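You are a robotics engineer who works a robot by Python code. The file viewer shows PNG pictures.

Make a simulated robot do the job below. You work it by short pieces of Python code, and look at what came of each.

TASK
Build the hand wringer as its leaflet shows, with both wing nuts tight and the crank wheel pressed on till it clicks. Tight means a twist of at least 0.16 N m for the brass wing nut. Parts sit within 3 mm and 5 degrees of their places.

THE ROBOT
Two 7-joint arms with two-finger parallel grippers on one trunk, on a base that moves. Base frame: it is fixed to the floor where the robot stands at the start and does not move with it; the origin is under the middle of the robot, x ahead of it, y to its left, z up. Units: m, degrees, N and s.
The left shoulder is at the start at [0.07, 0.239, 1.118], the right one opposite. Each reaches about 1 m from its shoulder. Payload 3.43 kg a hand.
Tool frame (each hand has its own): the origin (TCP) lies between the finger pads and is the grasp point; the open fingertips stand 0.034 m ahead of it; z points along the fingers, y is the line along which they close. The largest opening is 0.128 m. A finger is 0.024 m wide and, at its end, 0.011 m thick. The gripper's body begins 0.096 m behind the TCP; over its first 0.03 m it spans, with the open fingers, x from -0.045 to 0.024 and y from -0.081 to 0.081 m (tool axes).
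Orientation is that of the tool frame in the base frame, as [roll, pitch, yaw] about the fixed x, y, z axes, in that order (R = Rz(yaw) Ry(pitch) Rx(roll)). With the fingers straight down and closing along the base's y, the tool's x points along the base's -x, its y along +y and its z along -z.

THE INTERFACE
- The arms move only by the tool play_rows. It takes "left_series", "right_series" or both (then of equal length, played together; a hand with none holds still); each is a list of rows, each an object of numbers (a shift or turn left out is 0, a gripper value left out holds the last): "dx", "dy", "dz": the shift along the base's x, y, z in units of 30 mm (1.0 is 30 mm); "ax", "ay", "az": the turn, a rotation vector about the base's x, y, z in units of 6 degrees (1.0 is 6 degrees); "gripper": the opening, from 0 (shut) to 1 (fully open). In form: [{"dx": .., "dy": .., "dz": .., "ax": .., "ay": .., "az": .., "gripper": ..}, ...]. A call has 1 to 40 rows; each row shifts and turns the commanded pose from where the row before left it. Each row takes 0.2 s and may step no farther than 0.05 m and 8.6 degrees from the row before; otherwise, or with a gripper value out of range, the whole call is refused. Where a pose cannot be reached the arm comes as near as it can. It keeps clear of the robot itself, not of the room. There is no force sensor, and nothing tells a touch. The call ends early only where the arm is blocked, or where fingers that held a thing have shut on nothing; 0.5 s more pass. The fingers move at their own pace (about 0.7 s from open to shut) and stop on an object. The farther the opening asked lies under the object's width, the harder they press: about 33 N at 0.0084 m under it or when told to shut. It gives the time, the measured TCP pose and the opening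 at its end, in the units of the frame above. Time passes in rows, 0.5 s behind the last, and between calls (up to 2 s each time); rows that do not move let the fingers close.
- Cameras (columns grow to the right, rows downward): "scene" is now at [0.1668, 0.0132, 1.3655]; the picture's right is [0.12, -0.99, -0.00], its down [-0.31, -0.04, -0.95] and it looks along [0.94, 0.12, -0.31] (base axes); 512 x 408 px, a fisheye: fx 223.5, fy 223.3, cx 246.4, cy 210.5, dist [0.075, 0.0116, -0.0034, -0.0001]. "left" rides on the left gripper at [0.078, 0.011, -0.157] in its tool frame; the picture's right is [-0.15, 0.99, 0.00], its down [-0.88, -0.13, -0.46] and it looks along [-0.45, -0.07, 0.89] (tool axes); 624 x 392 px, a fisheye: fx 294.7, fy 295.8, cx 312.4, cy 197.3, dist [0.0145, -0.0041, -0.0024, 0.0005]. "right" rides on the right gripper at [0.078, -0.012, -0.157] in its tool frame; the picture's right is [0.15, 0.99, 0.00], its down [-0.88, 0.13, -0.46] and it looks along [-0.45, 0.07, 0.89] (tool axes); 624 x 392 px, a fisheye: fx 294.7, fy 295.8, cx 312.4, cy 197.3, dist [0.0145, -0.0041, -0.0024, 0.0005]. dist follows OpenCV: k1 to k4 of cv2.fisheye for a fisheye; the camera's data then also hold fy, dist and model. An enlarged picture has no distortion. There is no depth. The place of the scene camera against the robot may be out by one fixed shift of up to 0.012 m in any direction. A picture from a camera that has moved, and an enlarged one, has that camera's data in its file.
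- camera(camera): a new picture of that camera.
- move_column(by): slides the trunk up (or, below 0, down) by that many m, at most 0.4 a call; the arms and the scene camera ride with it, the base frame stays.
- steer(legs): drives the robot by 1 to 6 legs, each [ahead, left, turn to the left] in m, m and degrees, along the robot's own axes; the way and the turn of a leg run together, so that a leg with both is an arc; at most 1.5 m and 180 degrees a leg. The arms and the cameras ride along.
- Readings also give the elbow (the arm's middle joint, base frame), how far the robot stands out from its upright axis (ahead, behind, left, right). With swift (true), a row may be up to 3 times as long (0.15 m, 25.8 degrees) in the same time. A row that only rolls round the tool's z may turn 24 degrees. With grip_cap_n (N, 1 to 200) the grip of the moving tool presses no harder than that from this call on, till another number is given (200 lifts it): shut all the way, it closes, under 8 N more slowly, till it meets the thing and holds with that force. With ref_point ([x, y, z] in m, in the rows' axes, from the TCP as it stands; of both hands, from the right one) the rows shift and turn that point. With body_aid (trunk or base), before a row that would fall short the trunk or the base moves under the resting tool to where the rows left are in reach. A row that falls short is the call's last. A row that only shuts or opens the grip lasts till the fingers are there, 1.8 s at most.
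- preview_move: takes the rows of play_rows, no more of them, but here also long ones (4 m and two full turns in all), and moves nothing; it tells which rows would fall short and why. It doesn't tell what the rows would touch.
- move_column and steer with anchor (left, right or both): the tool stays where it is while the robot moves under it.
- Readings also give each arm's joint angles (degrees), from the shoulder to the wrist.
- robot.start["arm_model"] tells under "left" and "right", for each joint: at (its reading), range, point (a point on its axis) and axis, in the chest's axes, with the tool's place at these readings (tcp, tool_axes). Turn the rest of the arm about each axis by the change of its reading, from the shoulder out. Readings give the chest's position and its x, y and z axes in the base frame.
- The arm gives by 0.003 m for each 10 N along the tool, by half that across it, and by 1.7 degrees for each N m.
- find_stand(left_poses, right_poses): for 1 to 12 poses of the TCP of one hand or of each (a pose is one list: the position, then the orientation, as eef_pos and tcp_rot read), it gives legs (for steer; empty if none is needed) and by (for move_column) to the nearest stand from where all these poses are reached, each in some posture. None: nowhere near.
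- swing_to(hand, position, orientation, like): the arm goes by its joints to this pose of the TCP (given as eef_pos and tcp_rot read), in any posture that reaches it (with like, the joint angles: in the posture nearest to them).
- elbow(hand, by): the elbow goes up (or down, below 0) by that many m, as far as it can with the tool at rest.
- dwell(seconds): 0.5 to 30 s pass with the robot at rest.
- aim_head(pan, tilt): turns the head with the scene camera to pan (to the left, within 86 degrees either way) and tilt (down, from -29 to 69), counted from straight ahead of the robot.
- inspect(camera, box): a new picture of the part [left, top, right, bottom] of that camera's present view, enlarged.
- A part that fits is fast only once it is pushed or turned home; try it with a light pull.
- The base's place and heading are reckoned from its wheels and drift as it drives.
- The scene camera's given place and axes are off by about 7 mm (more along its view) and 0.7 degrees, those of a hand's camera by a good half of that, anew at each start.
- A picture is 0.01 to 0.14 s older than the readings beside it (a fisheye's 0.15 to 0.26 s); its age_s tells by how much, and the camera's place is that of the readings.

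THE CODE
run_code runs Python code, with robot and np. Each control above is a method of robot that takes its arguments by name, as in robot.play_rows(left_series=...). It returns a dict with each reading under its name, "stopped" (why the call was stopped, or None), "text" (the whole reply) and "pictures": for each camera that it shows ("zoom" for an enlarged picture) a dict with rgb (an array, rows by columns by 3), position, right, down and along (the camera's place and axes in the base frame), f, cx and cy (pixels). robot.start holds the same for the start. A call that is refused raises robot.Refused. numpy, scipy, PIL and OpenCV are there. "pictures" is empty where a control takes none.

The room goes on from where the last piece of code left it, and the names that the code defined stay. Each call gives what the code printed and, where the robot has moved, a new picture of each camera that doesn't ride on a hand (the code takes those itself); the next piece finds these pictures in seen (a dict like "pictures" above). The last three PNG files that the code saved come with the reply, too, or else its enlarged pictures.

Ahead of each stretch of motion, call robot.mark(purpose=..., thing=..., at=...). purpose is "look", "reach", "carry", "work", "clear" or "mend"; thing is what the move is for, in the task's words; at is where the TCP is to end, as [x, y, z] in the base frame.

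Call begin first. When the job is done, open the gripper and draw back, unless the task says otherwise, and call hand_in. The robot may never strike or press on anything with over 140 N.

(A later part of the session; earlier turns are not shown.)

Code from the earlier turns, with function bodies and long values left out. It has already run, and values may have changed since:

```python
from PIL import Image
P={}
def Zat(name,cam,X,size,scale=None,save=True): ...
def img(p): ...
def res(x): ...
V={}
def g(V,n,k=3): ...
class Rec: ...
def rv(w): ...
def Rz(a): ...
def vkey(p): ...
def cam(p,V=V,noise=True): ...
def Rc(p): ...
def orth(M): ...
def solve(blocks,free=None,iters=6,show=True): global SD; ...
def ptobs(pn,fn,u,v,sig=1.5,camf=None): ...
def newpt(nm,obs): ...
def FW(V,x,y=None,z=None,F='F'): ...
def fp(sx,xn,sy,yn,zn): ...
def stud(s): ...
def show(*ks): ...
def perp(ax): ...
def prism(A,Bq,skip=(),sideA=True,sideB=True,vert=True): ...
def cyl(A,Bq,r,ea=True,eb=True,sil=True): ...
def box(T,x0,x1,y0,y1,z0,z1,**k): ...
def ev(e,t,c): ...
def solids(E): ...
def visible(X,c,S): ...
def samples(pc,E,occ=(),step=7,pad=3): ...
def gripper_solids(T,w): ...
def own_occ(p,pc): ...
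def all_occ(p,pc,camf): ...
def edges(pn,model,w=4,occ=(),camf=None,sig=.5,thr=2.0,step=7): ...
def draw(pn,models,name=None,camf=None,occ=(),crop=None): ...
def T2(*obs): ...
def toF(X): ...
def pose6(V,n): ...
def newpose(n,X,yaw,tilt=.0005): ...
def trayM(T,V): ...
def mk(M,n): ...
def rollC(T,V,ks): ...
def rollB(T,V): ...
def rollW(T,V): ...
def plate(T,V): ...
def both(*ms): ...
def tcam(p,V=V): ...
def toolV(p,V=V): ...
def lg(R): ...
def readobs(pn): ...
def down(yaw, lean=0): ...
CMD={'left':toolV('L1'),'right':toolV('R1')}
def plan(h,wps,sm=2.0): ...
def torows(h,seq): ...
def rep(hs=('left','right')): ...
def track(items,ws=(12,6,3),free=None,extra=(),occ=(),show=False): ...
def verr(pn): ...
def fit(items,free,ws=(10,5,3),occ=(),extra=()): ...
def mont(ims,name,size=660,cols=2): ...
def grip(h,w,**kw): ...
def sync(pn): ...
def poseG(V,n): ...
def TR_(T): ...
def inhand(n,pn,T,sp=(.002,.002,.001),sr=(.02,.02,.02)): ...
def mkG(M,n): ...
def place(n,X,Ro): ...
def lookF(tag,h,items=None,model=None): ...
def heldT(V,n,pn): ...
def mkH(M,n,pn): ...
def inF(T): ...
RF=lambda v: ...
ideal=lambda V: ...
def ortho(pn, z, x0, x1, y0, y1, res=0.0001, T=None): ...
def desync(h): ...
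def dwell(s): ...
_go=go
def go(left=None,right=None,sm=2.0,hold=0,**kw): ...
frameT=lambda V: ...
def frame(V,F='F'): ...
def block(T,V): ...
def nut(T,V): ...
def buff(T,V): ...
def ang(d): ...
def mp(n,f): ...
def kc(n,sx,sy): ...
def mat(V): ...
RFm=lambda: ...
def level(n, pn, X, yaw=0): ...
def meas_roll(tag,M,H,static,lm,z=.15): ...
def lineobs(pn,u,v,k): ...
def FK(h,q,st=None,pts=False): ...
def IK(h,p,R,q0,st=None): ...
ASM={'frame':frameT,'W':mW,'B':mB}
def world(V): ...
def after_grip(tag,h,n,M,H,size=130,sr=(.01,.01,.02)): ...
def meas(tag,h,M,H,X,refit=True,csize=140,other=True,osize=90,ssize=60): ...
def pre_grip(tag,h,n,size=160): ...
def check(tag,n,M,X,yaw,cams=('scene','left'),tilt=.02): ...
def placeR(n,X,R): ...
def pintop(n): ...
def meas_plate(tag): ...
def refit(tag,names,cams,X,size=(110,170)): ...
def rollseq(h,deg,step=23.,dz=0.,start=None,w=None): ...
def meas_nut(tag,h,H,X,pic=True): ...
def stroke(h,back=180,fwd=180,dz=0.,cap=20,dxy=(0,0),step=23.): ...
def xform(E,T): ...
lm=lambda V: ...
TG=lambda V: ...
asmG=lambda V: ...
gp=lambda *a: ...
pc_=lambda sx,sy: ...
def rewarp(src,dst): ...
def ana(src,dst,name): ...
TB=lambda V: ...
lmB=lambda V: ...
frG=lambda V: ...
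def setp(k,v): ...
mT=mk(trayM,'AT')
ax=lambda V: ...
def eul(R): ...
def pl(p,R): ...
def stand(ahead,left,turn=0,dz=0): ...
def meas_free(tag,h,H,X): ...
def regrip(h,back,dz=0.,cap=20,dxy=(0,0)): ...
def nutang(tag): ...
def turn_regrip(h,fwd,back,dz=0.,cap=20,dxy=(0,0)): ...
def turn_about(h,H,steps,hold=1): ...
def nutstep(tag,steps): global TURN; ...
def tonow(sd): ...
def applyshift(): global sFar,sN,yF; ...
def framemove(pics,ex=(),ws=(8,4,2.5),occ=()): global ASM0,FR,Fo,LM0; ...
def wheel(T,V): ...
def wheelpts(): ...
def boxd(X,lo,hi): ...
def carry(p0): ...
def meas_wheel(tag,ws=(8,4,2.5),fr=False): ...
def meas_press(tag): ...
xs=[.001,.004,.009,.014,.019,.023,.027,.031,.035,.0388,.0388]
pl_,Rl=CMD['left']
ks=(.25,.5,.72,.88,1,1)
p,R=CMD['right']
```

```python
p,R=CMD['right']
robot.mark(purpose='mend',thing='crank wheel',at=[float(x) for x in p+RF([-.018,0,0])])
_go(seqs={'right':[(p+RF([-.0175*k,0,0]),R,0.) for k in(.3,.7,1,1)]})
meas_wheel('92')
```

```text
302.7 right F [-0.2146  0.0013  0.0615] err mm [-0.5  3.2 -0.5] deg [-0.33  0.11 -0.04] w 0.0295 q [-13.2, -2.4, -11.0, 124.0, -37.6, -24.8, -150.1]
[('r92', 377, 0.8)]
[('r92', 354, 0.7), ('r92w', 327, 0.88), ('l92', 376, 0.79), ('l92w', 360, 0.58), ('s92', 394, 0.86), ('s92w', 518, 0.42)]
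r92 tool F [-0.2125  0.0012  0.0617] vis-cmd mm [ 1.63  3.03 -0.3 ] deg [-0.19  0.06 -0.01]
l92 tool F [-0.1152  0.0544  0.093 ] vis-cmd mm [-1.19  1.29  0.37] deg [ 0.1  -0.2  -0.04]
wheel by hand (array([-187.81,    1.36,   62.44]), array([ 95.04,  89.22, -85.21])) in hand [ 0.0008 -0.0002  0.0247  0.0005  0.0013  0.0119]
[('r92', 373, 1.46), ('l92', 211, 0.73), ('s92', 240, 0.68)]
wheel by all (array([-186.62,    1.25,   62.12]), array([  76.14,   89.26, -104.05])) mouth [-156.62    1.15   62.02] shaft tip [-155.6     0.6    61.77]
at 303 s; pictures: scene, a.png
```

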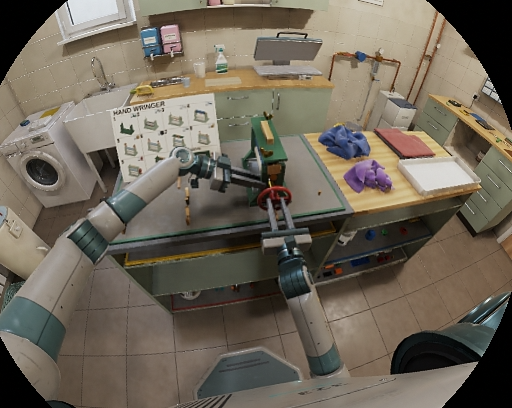

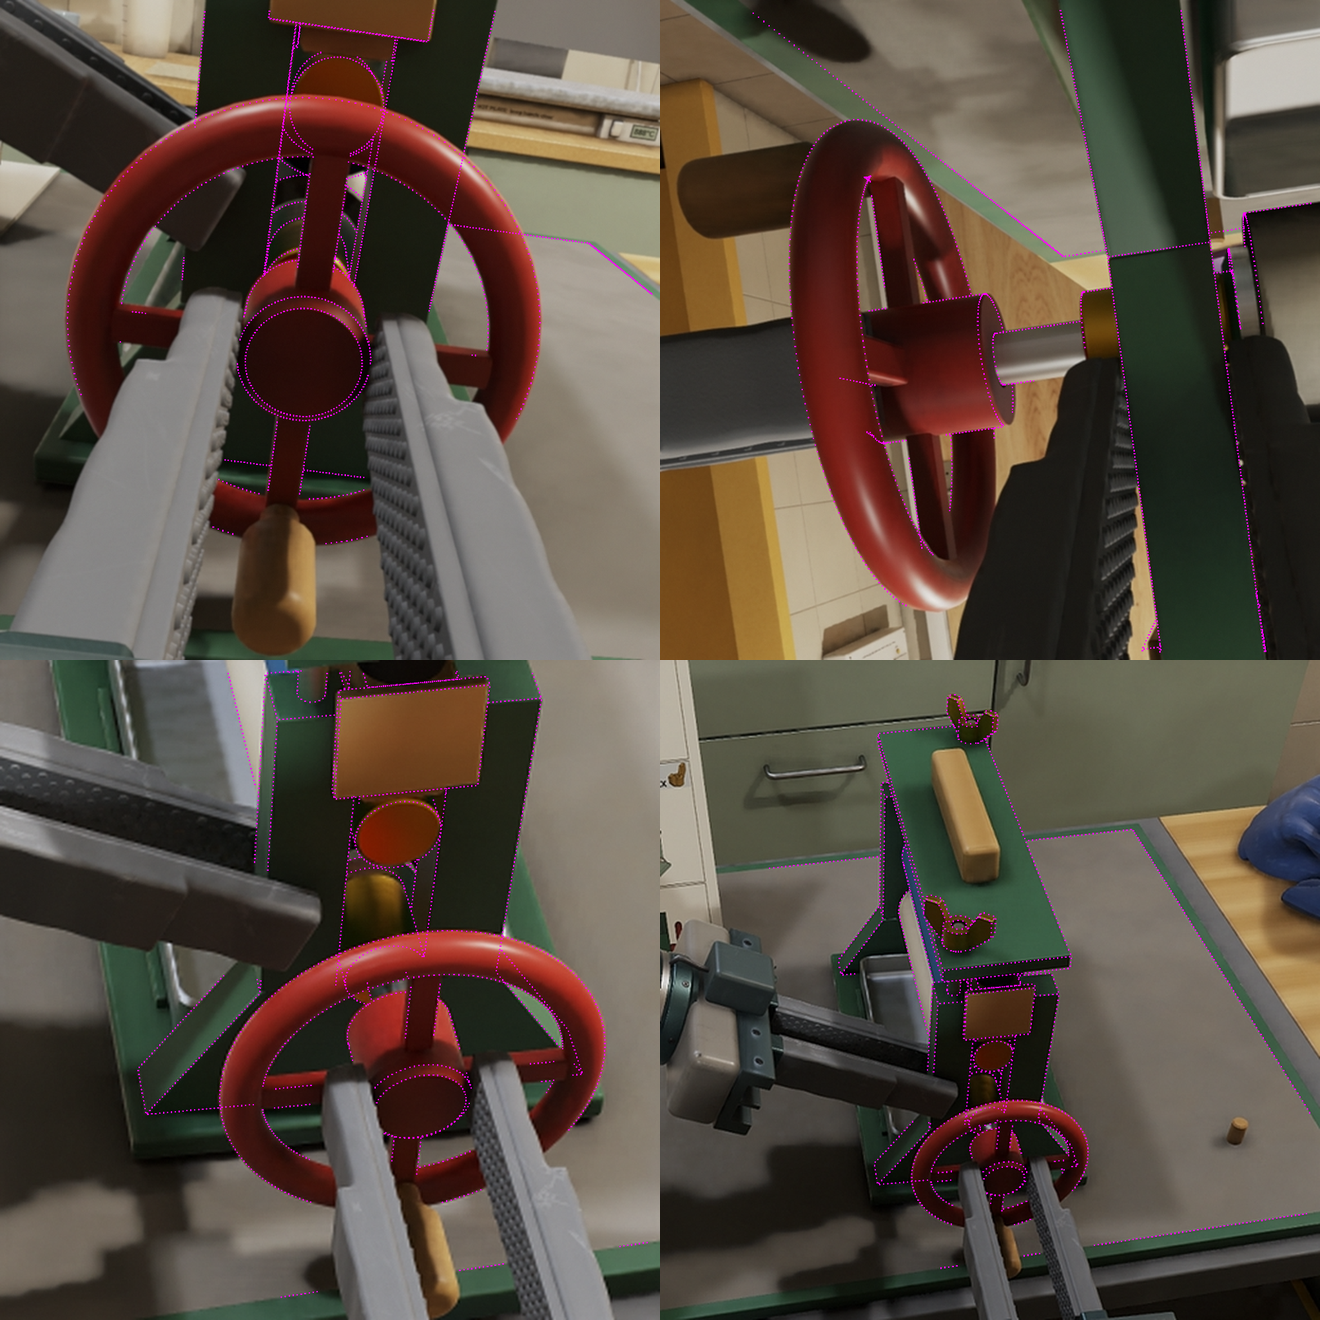

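```python
p,R=CMD['right']; pl_,Rl=CMD['left']; x0=toF(p)[0]; print(x0); D=-.1907+.0135-x0
robot.mark(purpose='work',thing='crank wheel',at=[float(x) for x in FW(V,-.1907,.0005,.061)])
xs=[.002,.005,.010,.016,.021,.025,.029,.033,D,D]
_go(seqs={'right':[(p+RF([x,-.0002,0]),R,0.) for x in xs],'left':[(pl_+RF([-.004*np.clip((x-.024)/(D-.024),0,1),0,0]),Rl,0.) for x in xs]})
meas_press('93'); Zat('l93y','left',FW(V,-.135,.005,.055),30,save=False)
xt=toF(toolV('r93')[0])[0]
if xt>-.1915:
    p,R=CMD['right']; pl_,Rl=CMD['left']; D=xt-.0025-toF(p)[0]; print(D)
    ks=(.3,.6,.8,.92,1,1)
    _go(seqs={'right':[(p+RF([D*k,0,0]),R,0.) for k in ks],'left':[(pl_+RF([.004*min(1,k/.8),0,0]),Rl,0.) for k in ks]})
    meas_press('94'); Zat('l94y','left',FW(V,-.135,.005,.055),30,save=False); mont([img(P['l93y']),img(P['l94y'])],'b.png')
```

```text
-0.21416728919799075
304.9 right F [-0.1915 -0.0001  0.061 ] err mm [-14.3   2.   -1. ] deg [-0.27  0.15 -0.04] w 0.0295 q [-9.6, -1.5, -10.9, 121.0, -36.9, -25.8, -149.4]
304.9 left F [-0.1145  0.0556  0.0932] err mm [3.6 2.5 0.6] deg [ 0.2  -0.04  0.13] w 0.02 q [59.7, 13.8, -66.4, 70.3, 111.2, -52.0, -63.5]
frame moved (array([-0.44,  0.3 ,  0.  ]), array([0.  , 0.  , 0.03])) board [-0.48  0.29] 0.04
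r93 tool F [-0.1906  0.0004  0.0612] vis-cmd mm [-13.83   2.68  -0.8 ] deg [-0.19  0.06  0.  ]
l93 tool F [-0.1154  0.0548  0.093 ] vis-cmd mm [2.21 1.9  0.37] deg [ 0.25 -0.22  0.15]
wheel by hand (array([-165.79,    0.61,   61.89]), array([121.89,  89.3 , -58.35])) in hand [ 0.0008 -0.0002  0.0248  0.0001  0.0065  0.0087]
wheel by all (array([-166.17,    0.68,   61.92]), array([127.63,  89.36, -52.59])) mouth [-136.17    0.56   62.13] shaft tip [-155.6     0.6    61.77]

[('l93', 71, 1.86), ('l93w', 82, 1.55), ('l93z', 107, 2.72)]
roller (array([ 1.2 ,  0.58, 61.99]), array([ 0.  , -0.08,  0.01])) gap mm [ 1.91 -0.01 -0.32]
-0.01632646568747706
306.1 right F [-0.1911 -0.0003  0.061 ] err mm [ 2.  2. -1.] deg [-0.24  0.05 -0.04] w 0.0293 q [-10.0, -1.4, -11.0, 121.4, -37.3, -25.8, -149.1]
306.1 left F [-0.1138  0.0554  0.0932] err mm [-0.2  2.5  0.6] deg [ 0.2  -0.   -0.06] w 0.02 q [59.6, 14.0, -66.4, 70.9, 111.0, -52.0, -63.3]
frame moved (array([ 0.5 , -0.16,  0.  ]), array([ 0.  ,  0.  , -0.04])) board [0.56 0.1 ] -0.04
r94 tool F [-0.1907  0.0004  0.061 ] vis-cmd mm [ 2.92  2.7  -0.96] deg [-0.17  0.04 -0.  ]
l94 tool F [-0.1152  0.0546  0.0929] vis-cmd mm [-1.1   1.64  0.32] deg [ 0.17 -0.19 -0.02]
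wheel by hand (array([-165.87,    0.6 ,   61.76]), array([122.07,  89.24, -58.14])) in hand [ 0.0008 -0.0002  0.0248  0.0003  0.0067  0.0098]
wheel by all (array([-166.14,    0.67,   61.78]), array([127.75,  89.45, -52.5 ])) mouth [-136.14    0.54   61.95] shaft tip [-155.4     0.55   61.77]

[('l94', 70, 1.91), ('l94w', 82, 1.4), ('l94z', 104, 2.55)]
roller (array([ 1.2 ,  0.58, 61.99]), array([ 0.  , -0.08,  0.01])) gap mm [ 1.88  0.01 -0.15]
at 306 s; pictures: scene, a.png, b.png
```

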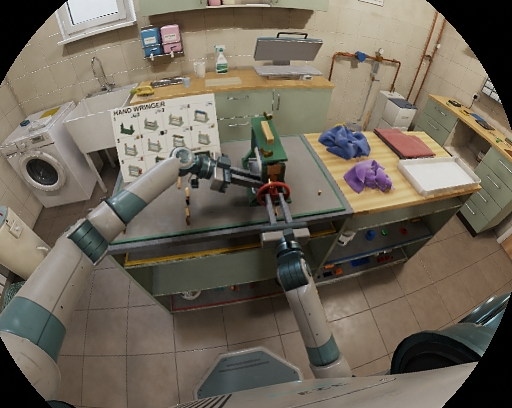

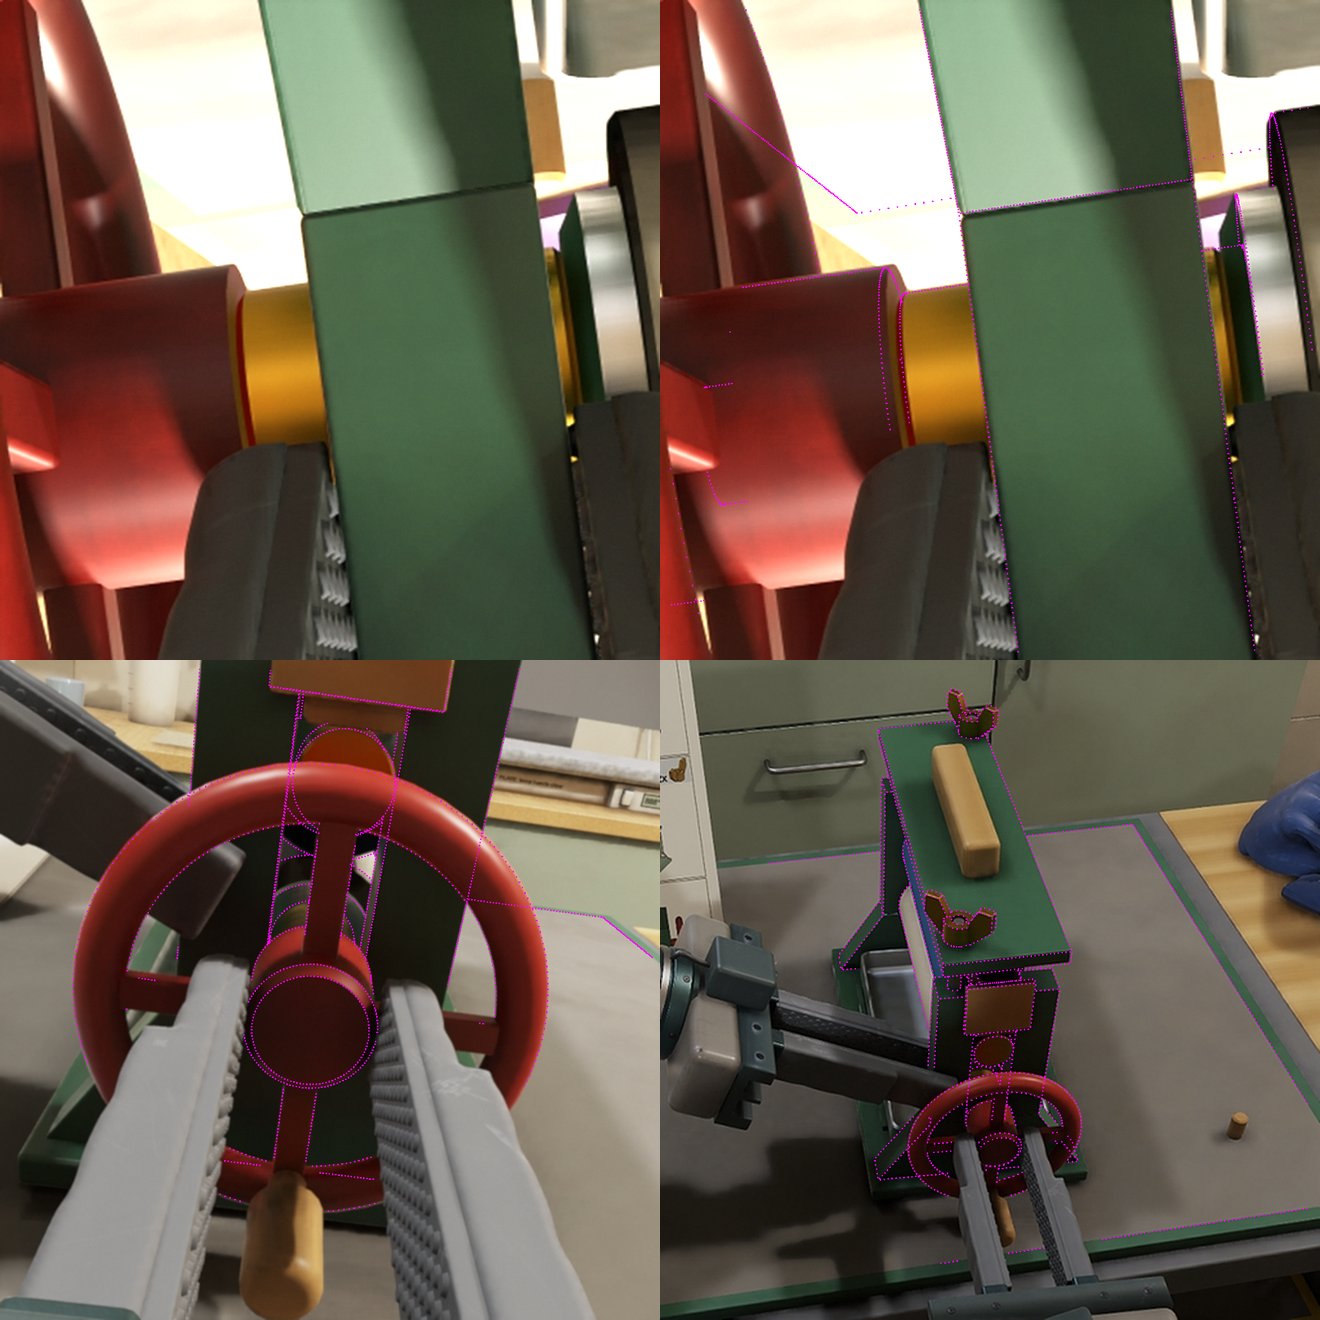

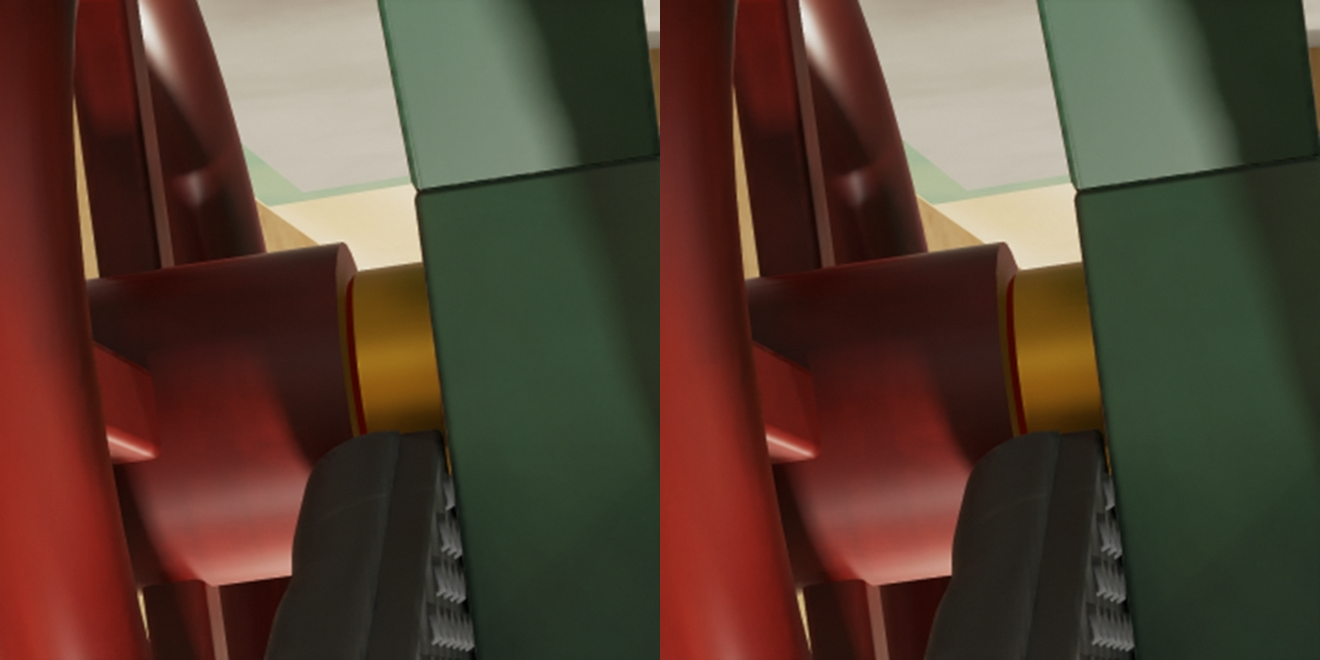

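```python
p,R=CMD['right']; pl_,Rl=CMD['left']
robot.mark(purpose='clear',thing='crank wheel',at=[float(x) for x in FW(V,-.275,-.03,.085)])
p1=p+RF([.003,0,0])
_go(seqs={'right':[(p1,R,0.),(p1,R,.04/.128)],'left':[(pl_,Rl,0.),(pl_,Rl,.027/.128)]})
go(right=[dict(p=p1+RF([-.05,0,.002]),v=.018),dict(p=FW(V,-.275,-.03,.085),w=.06,v=.025)],
   left=[dict(p=pl_-Rl[:,2]*.05,v=.018),dict(p=FW(V,-.105,.16,.19),w=.06,v=.025)],hold=1)
o,Rw=TR_(poseG(V,'XC')); mC=mkG(wheel,'XC')
Zat('s95w','scene',FW(V,-.03,0,.1),110,save=False); Zat('l95w','left',FW(V,-.03,0,.1),270,save=False); Zat('r95w','right',FW(V,-.12,0,.1),300,save=False)
wm=framemove(['s95w','l95w','r95w'],[readobs('l95w'),readobs('r95w')],occ=mC(V)); applyshift()
draw('s95w',[world,mC],'a.png'); draw('l95w',[world,mC],'b.png'); draw('r95w',[world,mC],'c.png')
```

```text
307.6 right F [-0.1922  0.0005  0.0618] err mm [-1.6  2.8 -0.2] deg [-0.23  0.06 -0.04] w 0.0394 q [-9.8, -1.5, -11.1, 121.3, -37.4, -25.8, -149.1]
307.6 left F [-0.1146  0.0553  0.0925] err mm [-0.5  2.3 -0.1] deg [ 0.3   0.04 -0.05] w 0.0267 q [59.6, 13.7, -66.3, 70.5, 111.2, -52.2, -63.5]
309.9 left F [-0.1042  0.1631  0.1896] err mm [ 0.8  3.1 -0.4] deg [-0.    0.04  0.25] w 0.0596 q [65.2, 24.7, -61.4, 77.2, 116.7, -60.5, -60.0]
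309.9 right F [-0.2765 -0.0256  0.0843] err mm [-1.5  4.4 -0.7] deg [-0.21  0.28 -0.04] w 0.0602 q [-21.2, 1.3, -11.1, 134.3, -35.6, -27.3, -150.4]
[('s95w', 548, 0.46), ('l95w', 842, 0.8), ('r95w', 408, 0.8)]
frame moved (array([ 0.05, -0.48,  0.  ]), array([0., 0., 0.])) board [-0.33 -0.68] 0.03
at 310 s; pictures: scene, a.png, b.png, c.png
```

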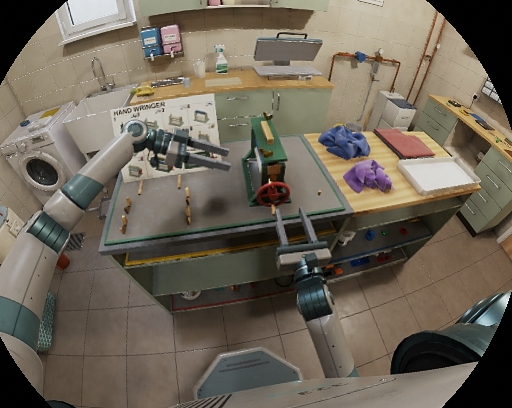

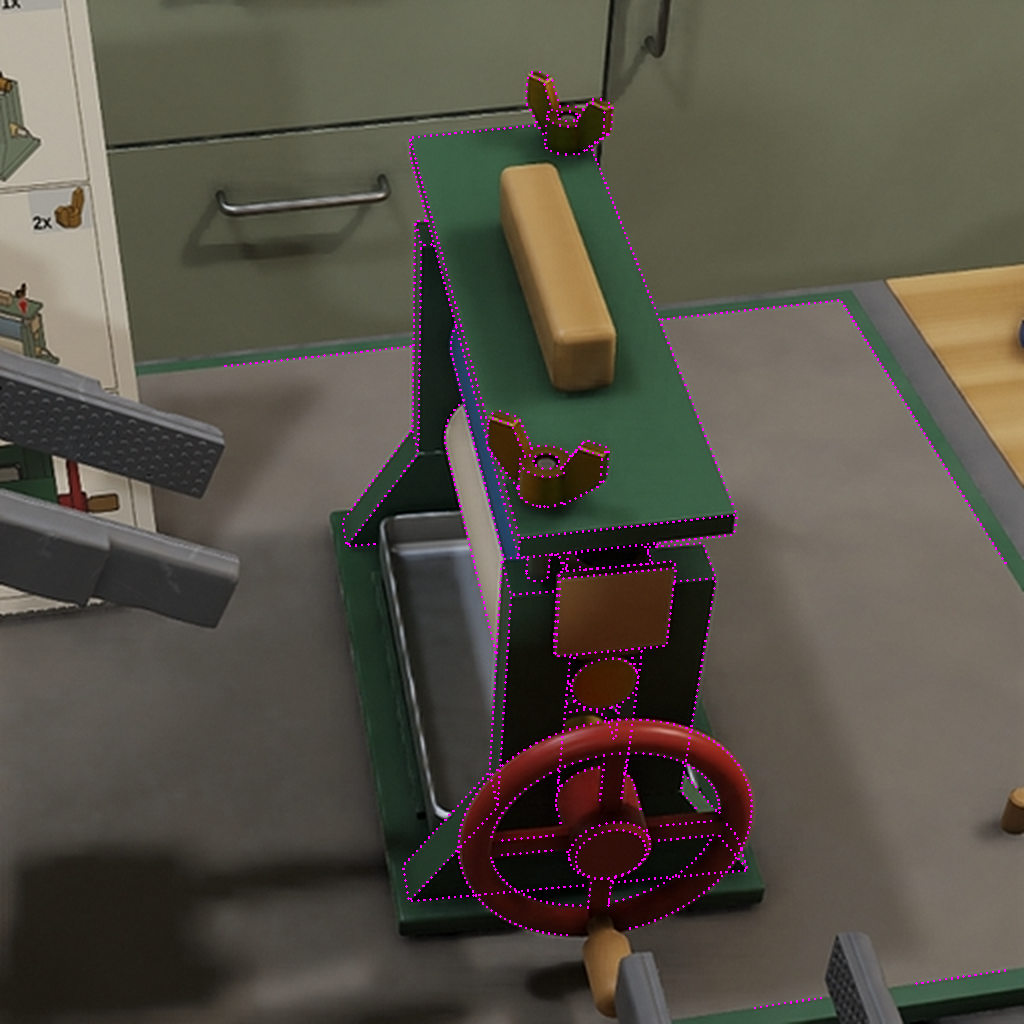

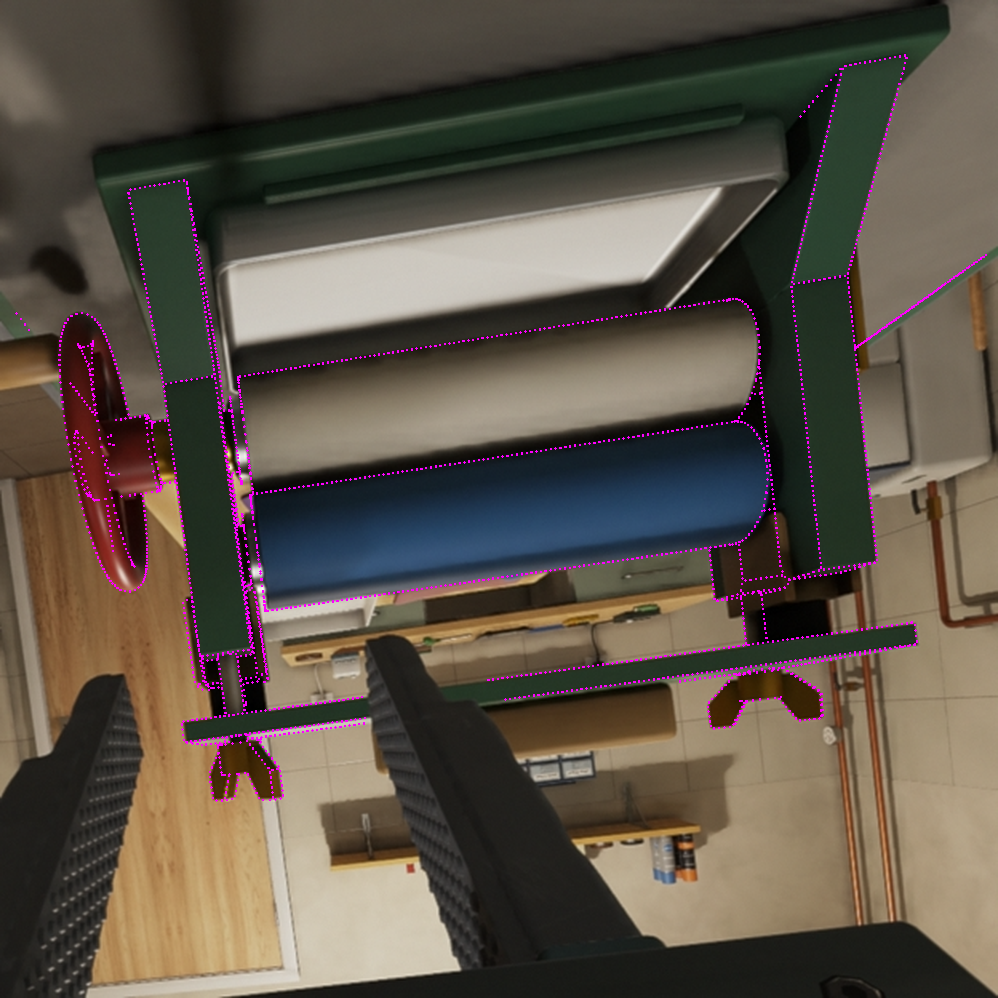

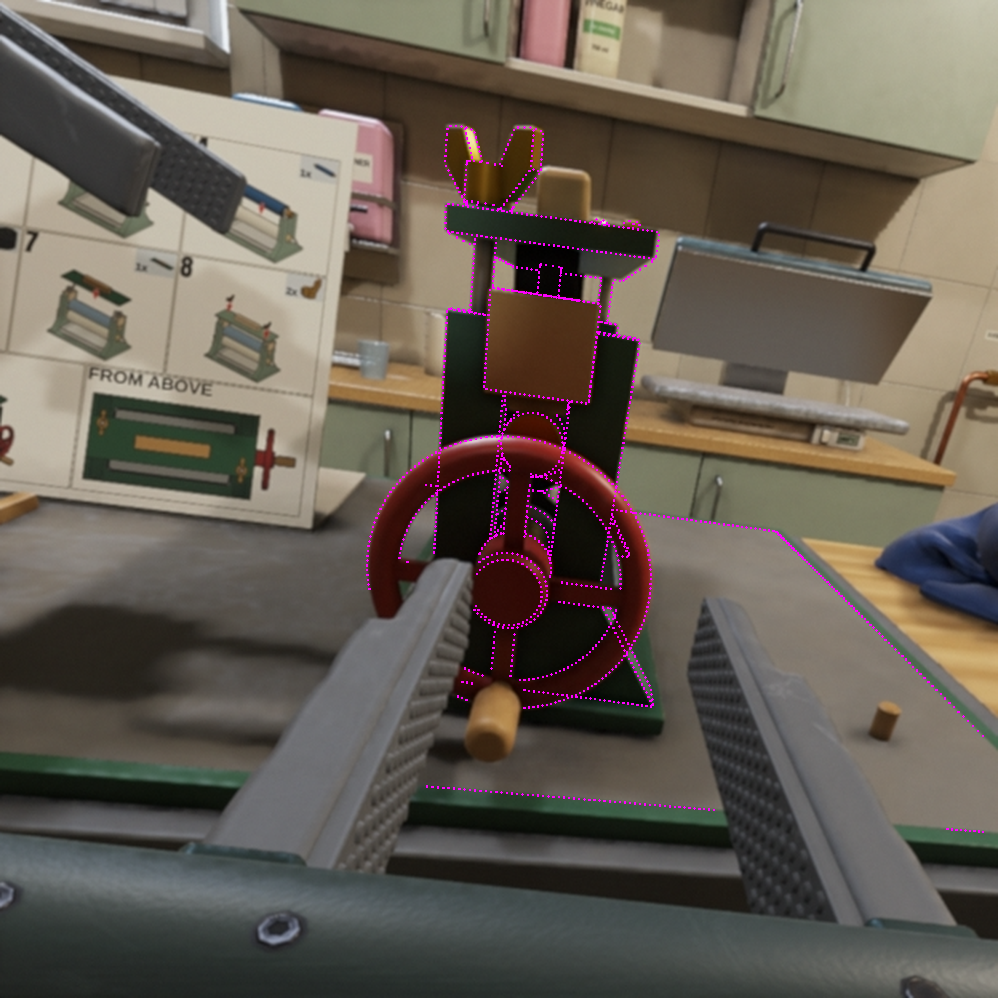

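```python
N=['s95w','l95w','r95w']
Zat('l95a','left',FW(V,-.12,0,.06),110,save=False); Zat('l95b','left',FW(V,-.115,0,.18),100,save=False); Zat('l95c','left',FW(V,.115,0,.17),80,save=False); Zat('r95b','right',FW(V,-.115,0,.18),100,save=False)
N+=['l95a','l95b','l95c','r95b']
ASM['frame']=frame
for key,n in(('W','AW'),('B','AB'),('AP','AP'),('AK1','AK1'),('AN1','AN1'),('AN2','AN2')):
    m=ASM.pop(key); fit([(a,m) for a in N],[n],ws=(5,3,2.5),occ=world(V)+mC(V)); ASM[key]=m; print('>>',n,inF(pose6(V,n)))
m=mk(block,'AK2'); fit([(a,m) for a in ('l95w','l95c')],['AK2'],ws=(5,3,2.5),occ=world(V)); print('>> AK2',inF(pose6(V,'AK2')))
fit([(a,mT) for a in('l95w','s95w','l95a')],['AT'],ws=(6,4,3),occ=world(V)+mC(V)); print('>> AT',inF(pose6(V,'AT')))
fit([(a,mC) for a in N],['XC'],ws=(5,3,2.5),occ=world(V)); print('>> wheel',inF(poseG(V,'XC')))
b=lambda im:Image.fromarray(np.clip(np.array(im)*1.7,0,255).astype(np.uint8))
mont([b(img(P[n])) for n in('l95a','l95b','l95c','r95b')],'a.png'); b(draw('l95w',[mT])).save('b.png'); ASM['frame']=frameT
```

```text
[('s95w', 29, 0.77), ('l95w', 101, 0.48), ('r95w', 12, 1.6), ('l95a', 152, 0.57), ('l95b', 0, None), ('l95c', 0, None), ('r95b', 0, None)]
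>> AW (array([ 1.04,  0.08, 61.36]), array([-0.  , -0.03,  0.14]))
[('s95w', 34, 0.66), ('l95w', 141, 0.71), ('r95w', 24, 1.39), ('l95a', 126, 0.5), ('l95b', 63, 0.38), ('l95c', 58, 0.35), ('r95b', 28, 0.54)]
>> AB (array([  0.95,  -0.61, 109.29]), array([ 0.  ,  0.  , -0.06]))
[('s95w', 125, 0.66), ('l95w', 145, 0.62), ('r95w', 51, 0.78), ('l95a', 0, None), ('l95b', 185, 0.82), ('l95c', 205, 0.32), ('r95b', 158, 1.33)]
>> AP (array([  0.69,   0.72, 185.88]), array([-2.01, -0.04,  0.12]))
[('s95w', 46, 0.66), ('l95w', 47, 1.64), ('r95w', 74, 1.03), ('l95a', 16, 1.95), ('l95b', 132, 0.89), ('l95c', 0, None), ('r95b', 215, 0.43)]
>> AK1 (array([-115.07,    0.82,  161.86]), array([  0.07,  -2.02, -88.19]))
[('s95w', 31, 0.75), ('l95w', 33, 0.56), ('r95w', 0, None), ('l95a', 0, None), ('l95b', 0, None), ('l95c', 106, 1.16), ('r95b', 13, 1.14)]
>> AN1 (array([115.21, -25.12, 199.13]), array([ 0.  ,  0.  , 36.34]))
[('s95w', 38, 0.65), ('l95w', 27, 0.63), ('r95w', 41, 1.17), ('l95a', 0, None), ('l95b', 136, 1.16), ('l95c', 0, None), ('r95b', 146, 1.47)]
>> AN2 (array([-115.07,   24.98,  198.94]), array([ 0.  ,  0.  , 52.24]))
[('l95w', 56, 0.78), ('l95c', 164, 0.86)]
>> AK2 (array([116.3 ,  -0.04, 161.96]), array([ 0.14,  1.99, 89.83]))
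[('l95w', 127, 1.0), ('s95w', 44, 0.92), ('l95a', 61, 0.29)]
>> AT (array([-1.  , -1.17,  0.5 ]), array([-0.  ,  0.01, -0.42]))
[('s95w', 154, 0.62), ('l95w', 100, 0.66), ('r95w', 167, 1.1), ('l95a', 260, 0.56), ('l95b', 6, 4.04), ('l95c', 0, None), ('r95b', 0, None)]
>> wheel (array([-166.06,    0.74,   61.51]), array([ 93.49,  88.94, -86.53]))
at 310 s; pictures: a.png, b.png
```

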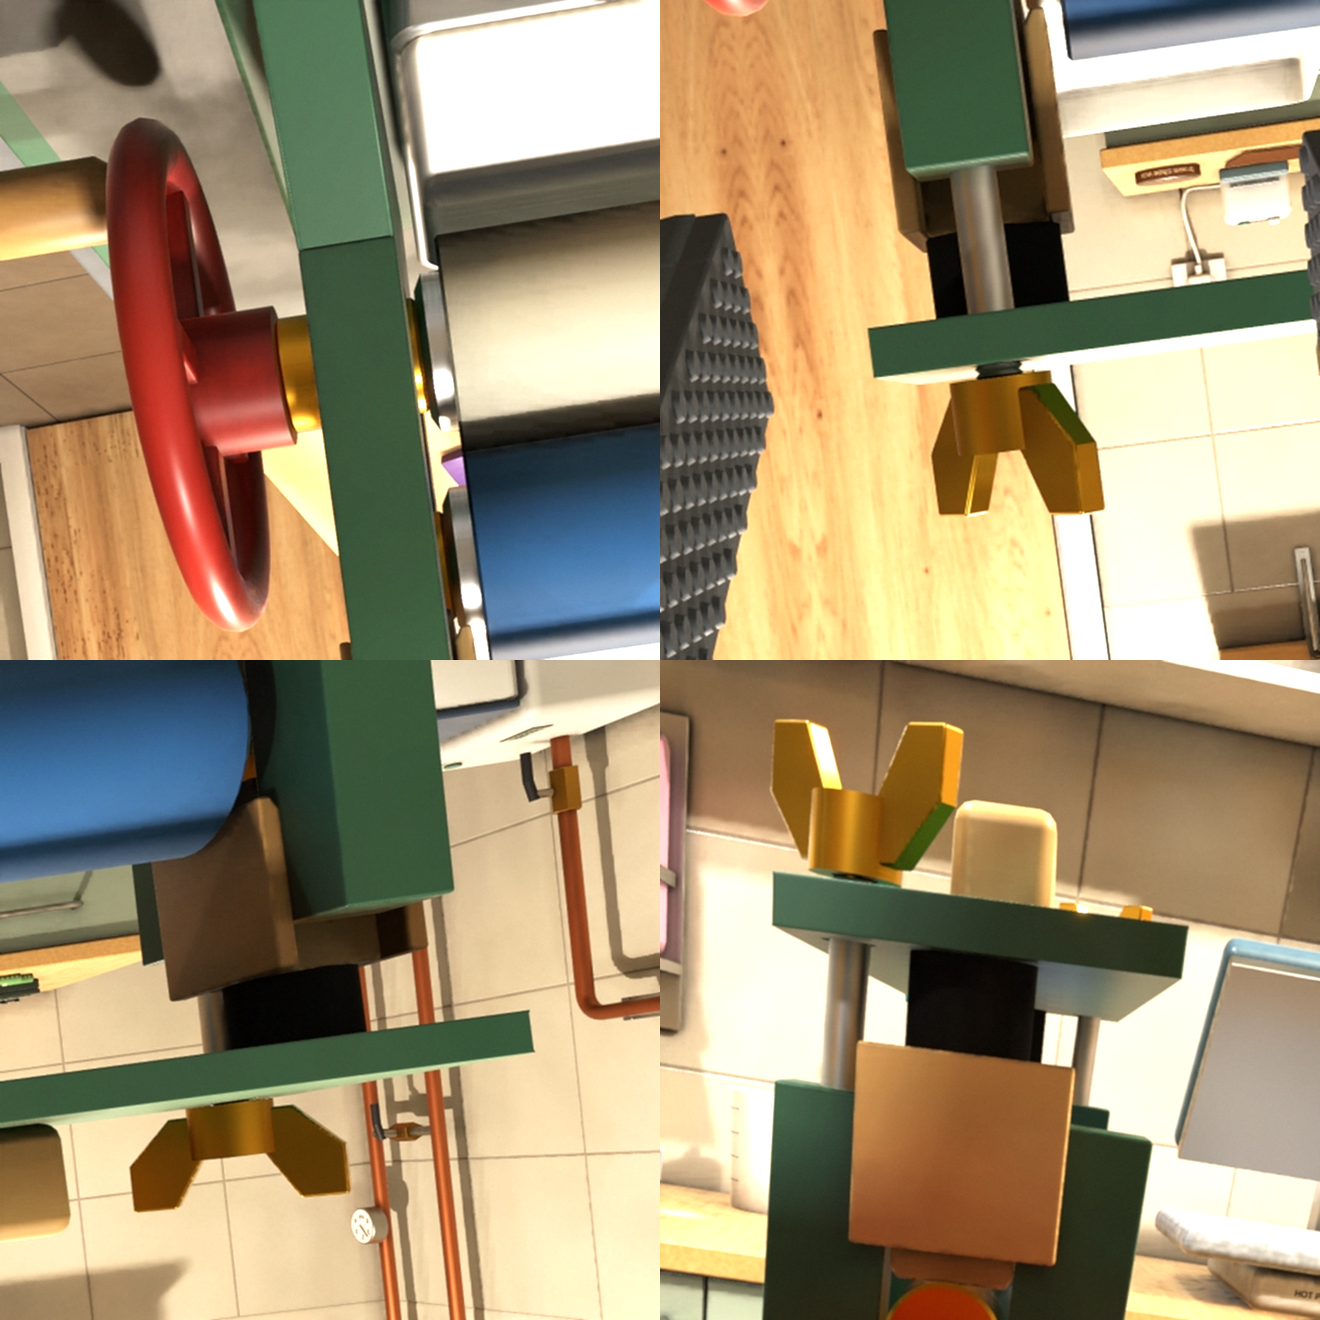

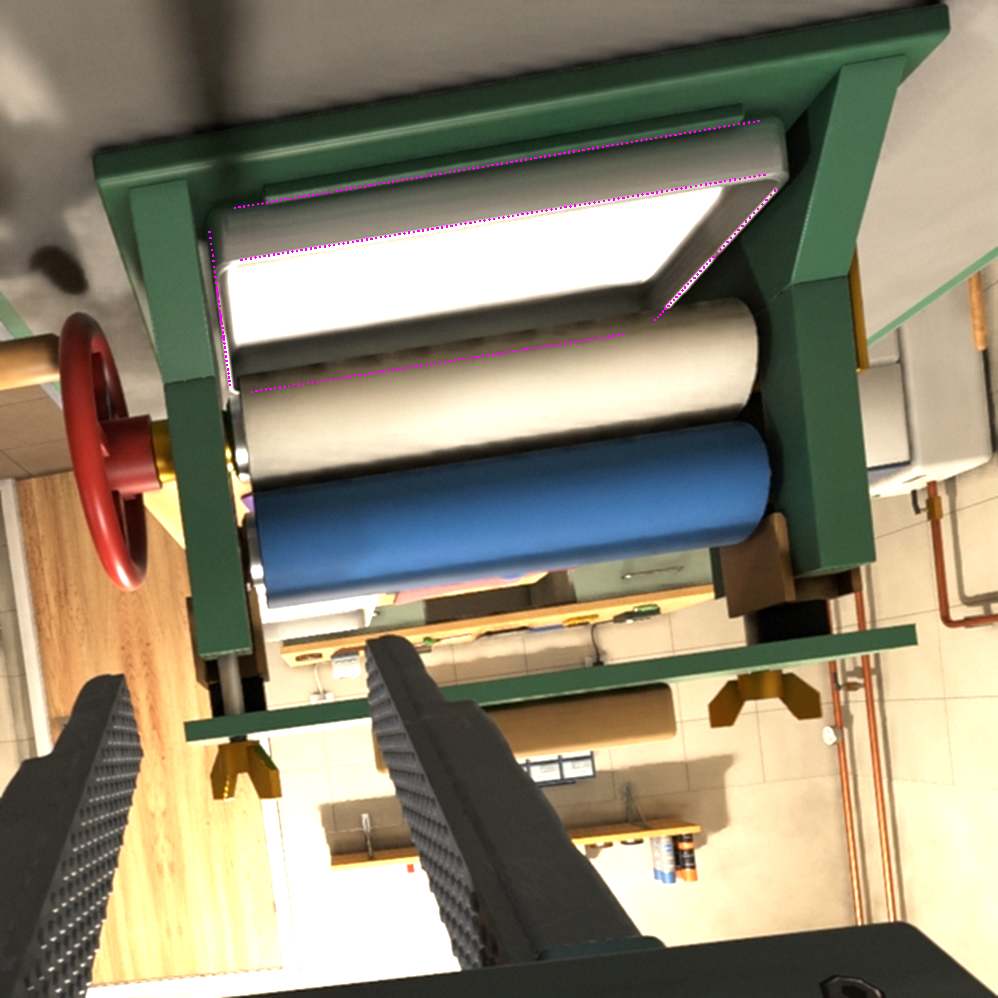

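Request:
hand_in()

```text
Handed in.
```

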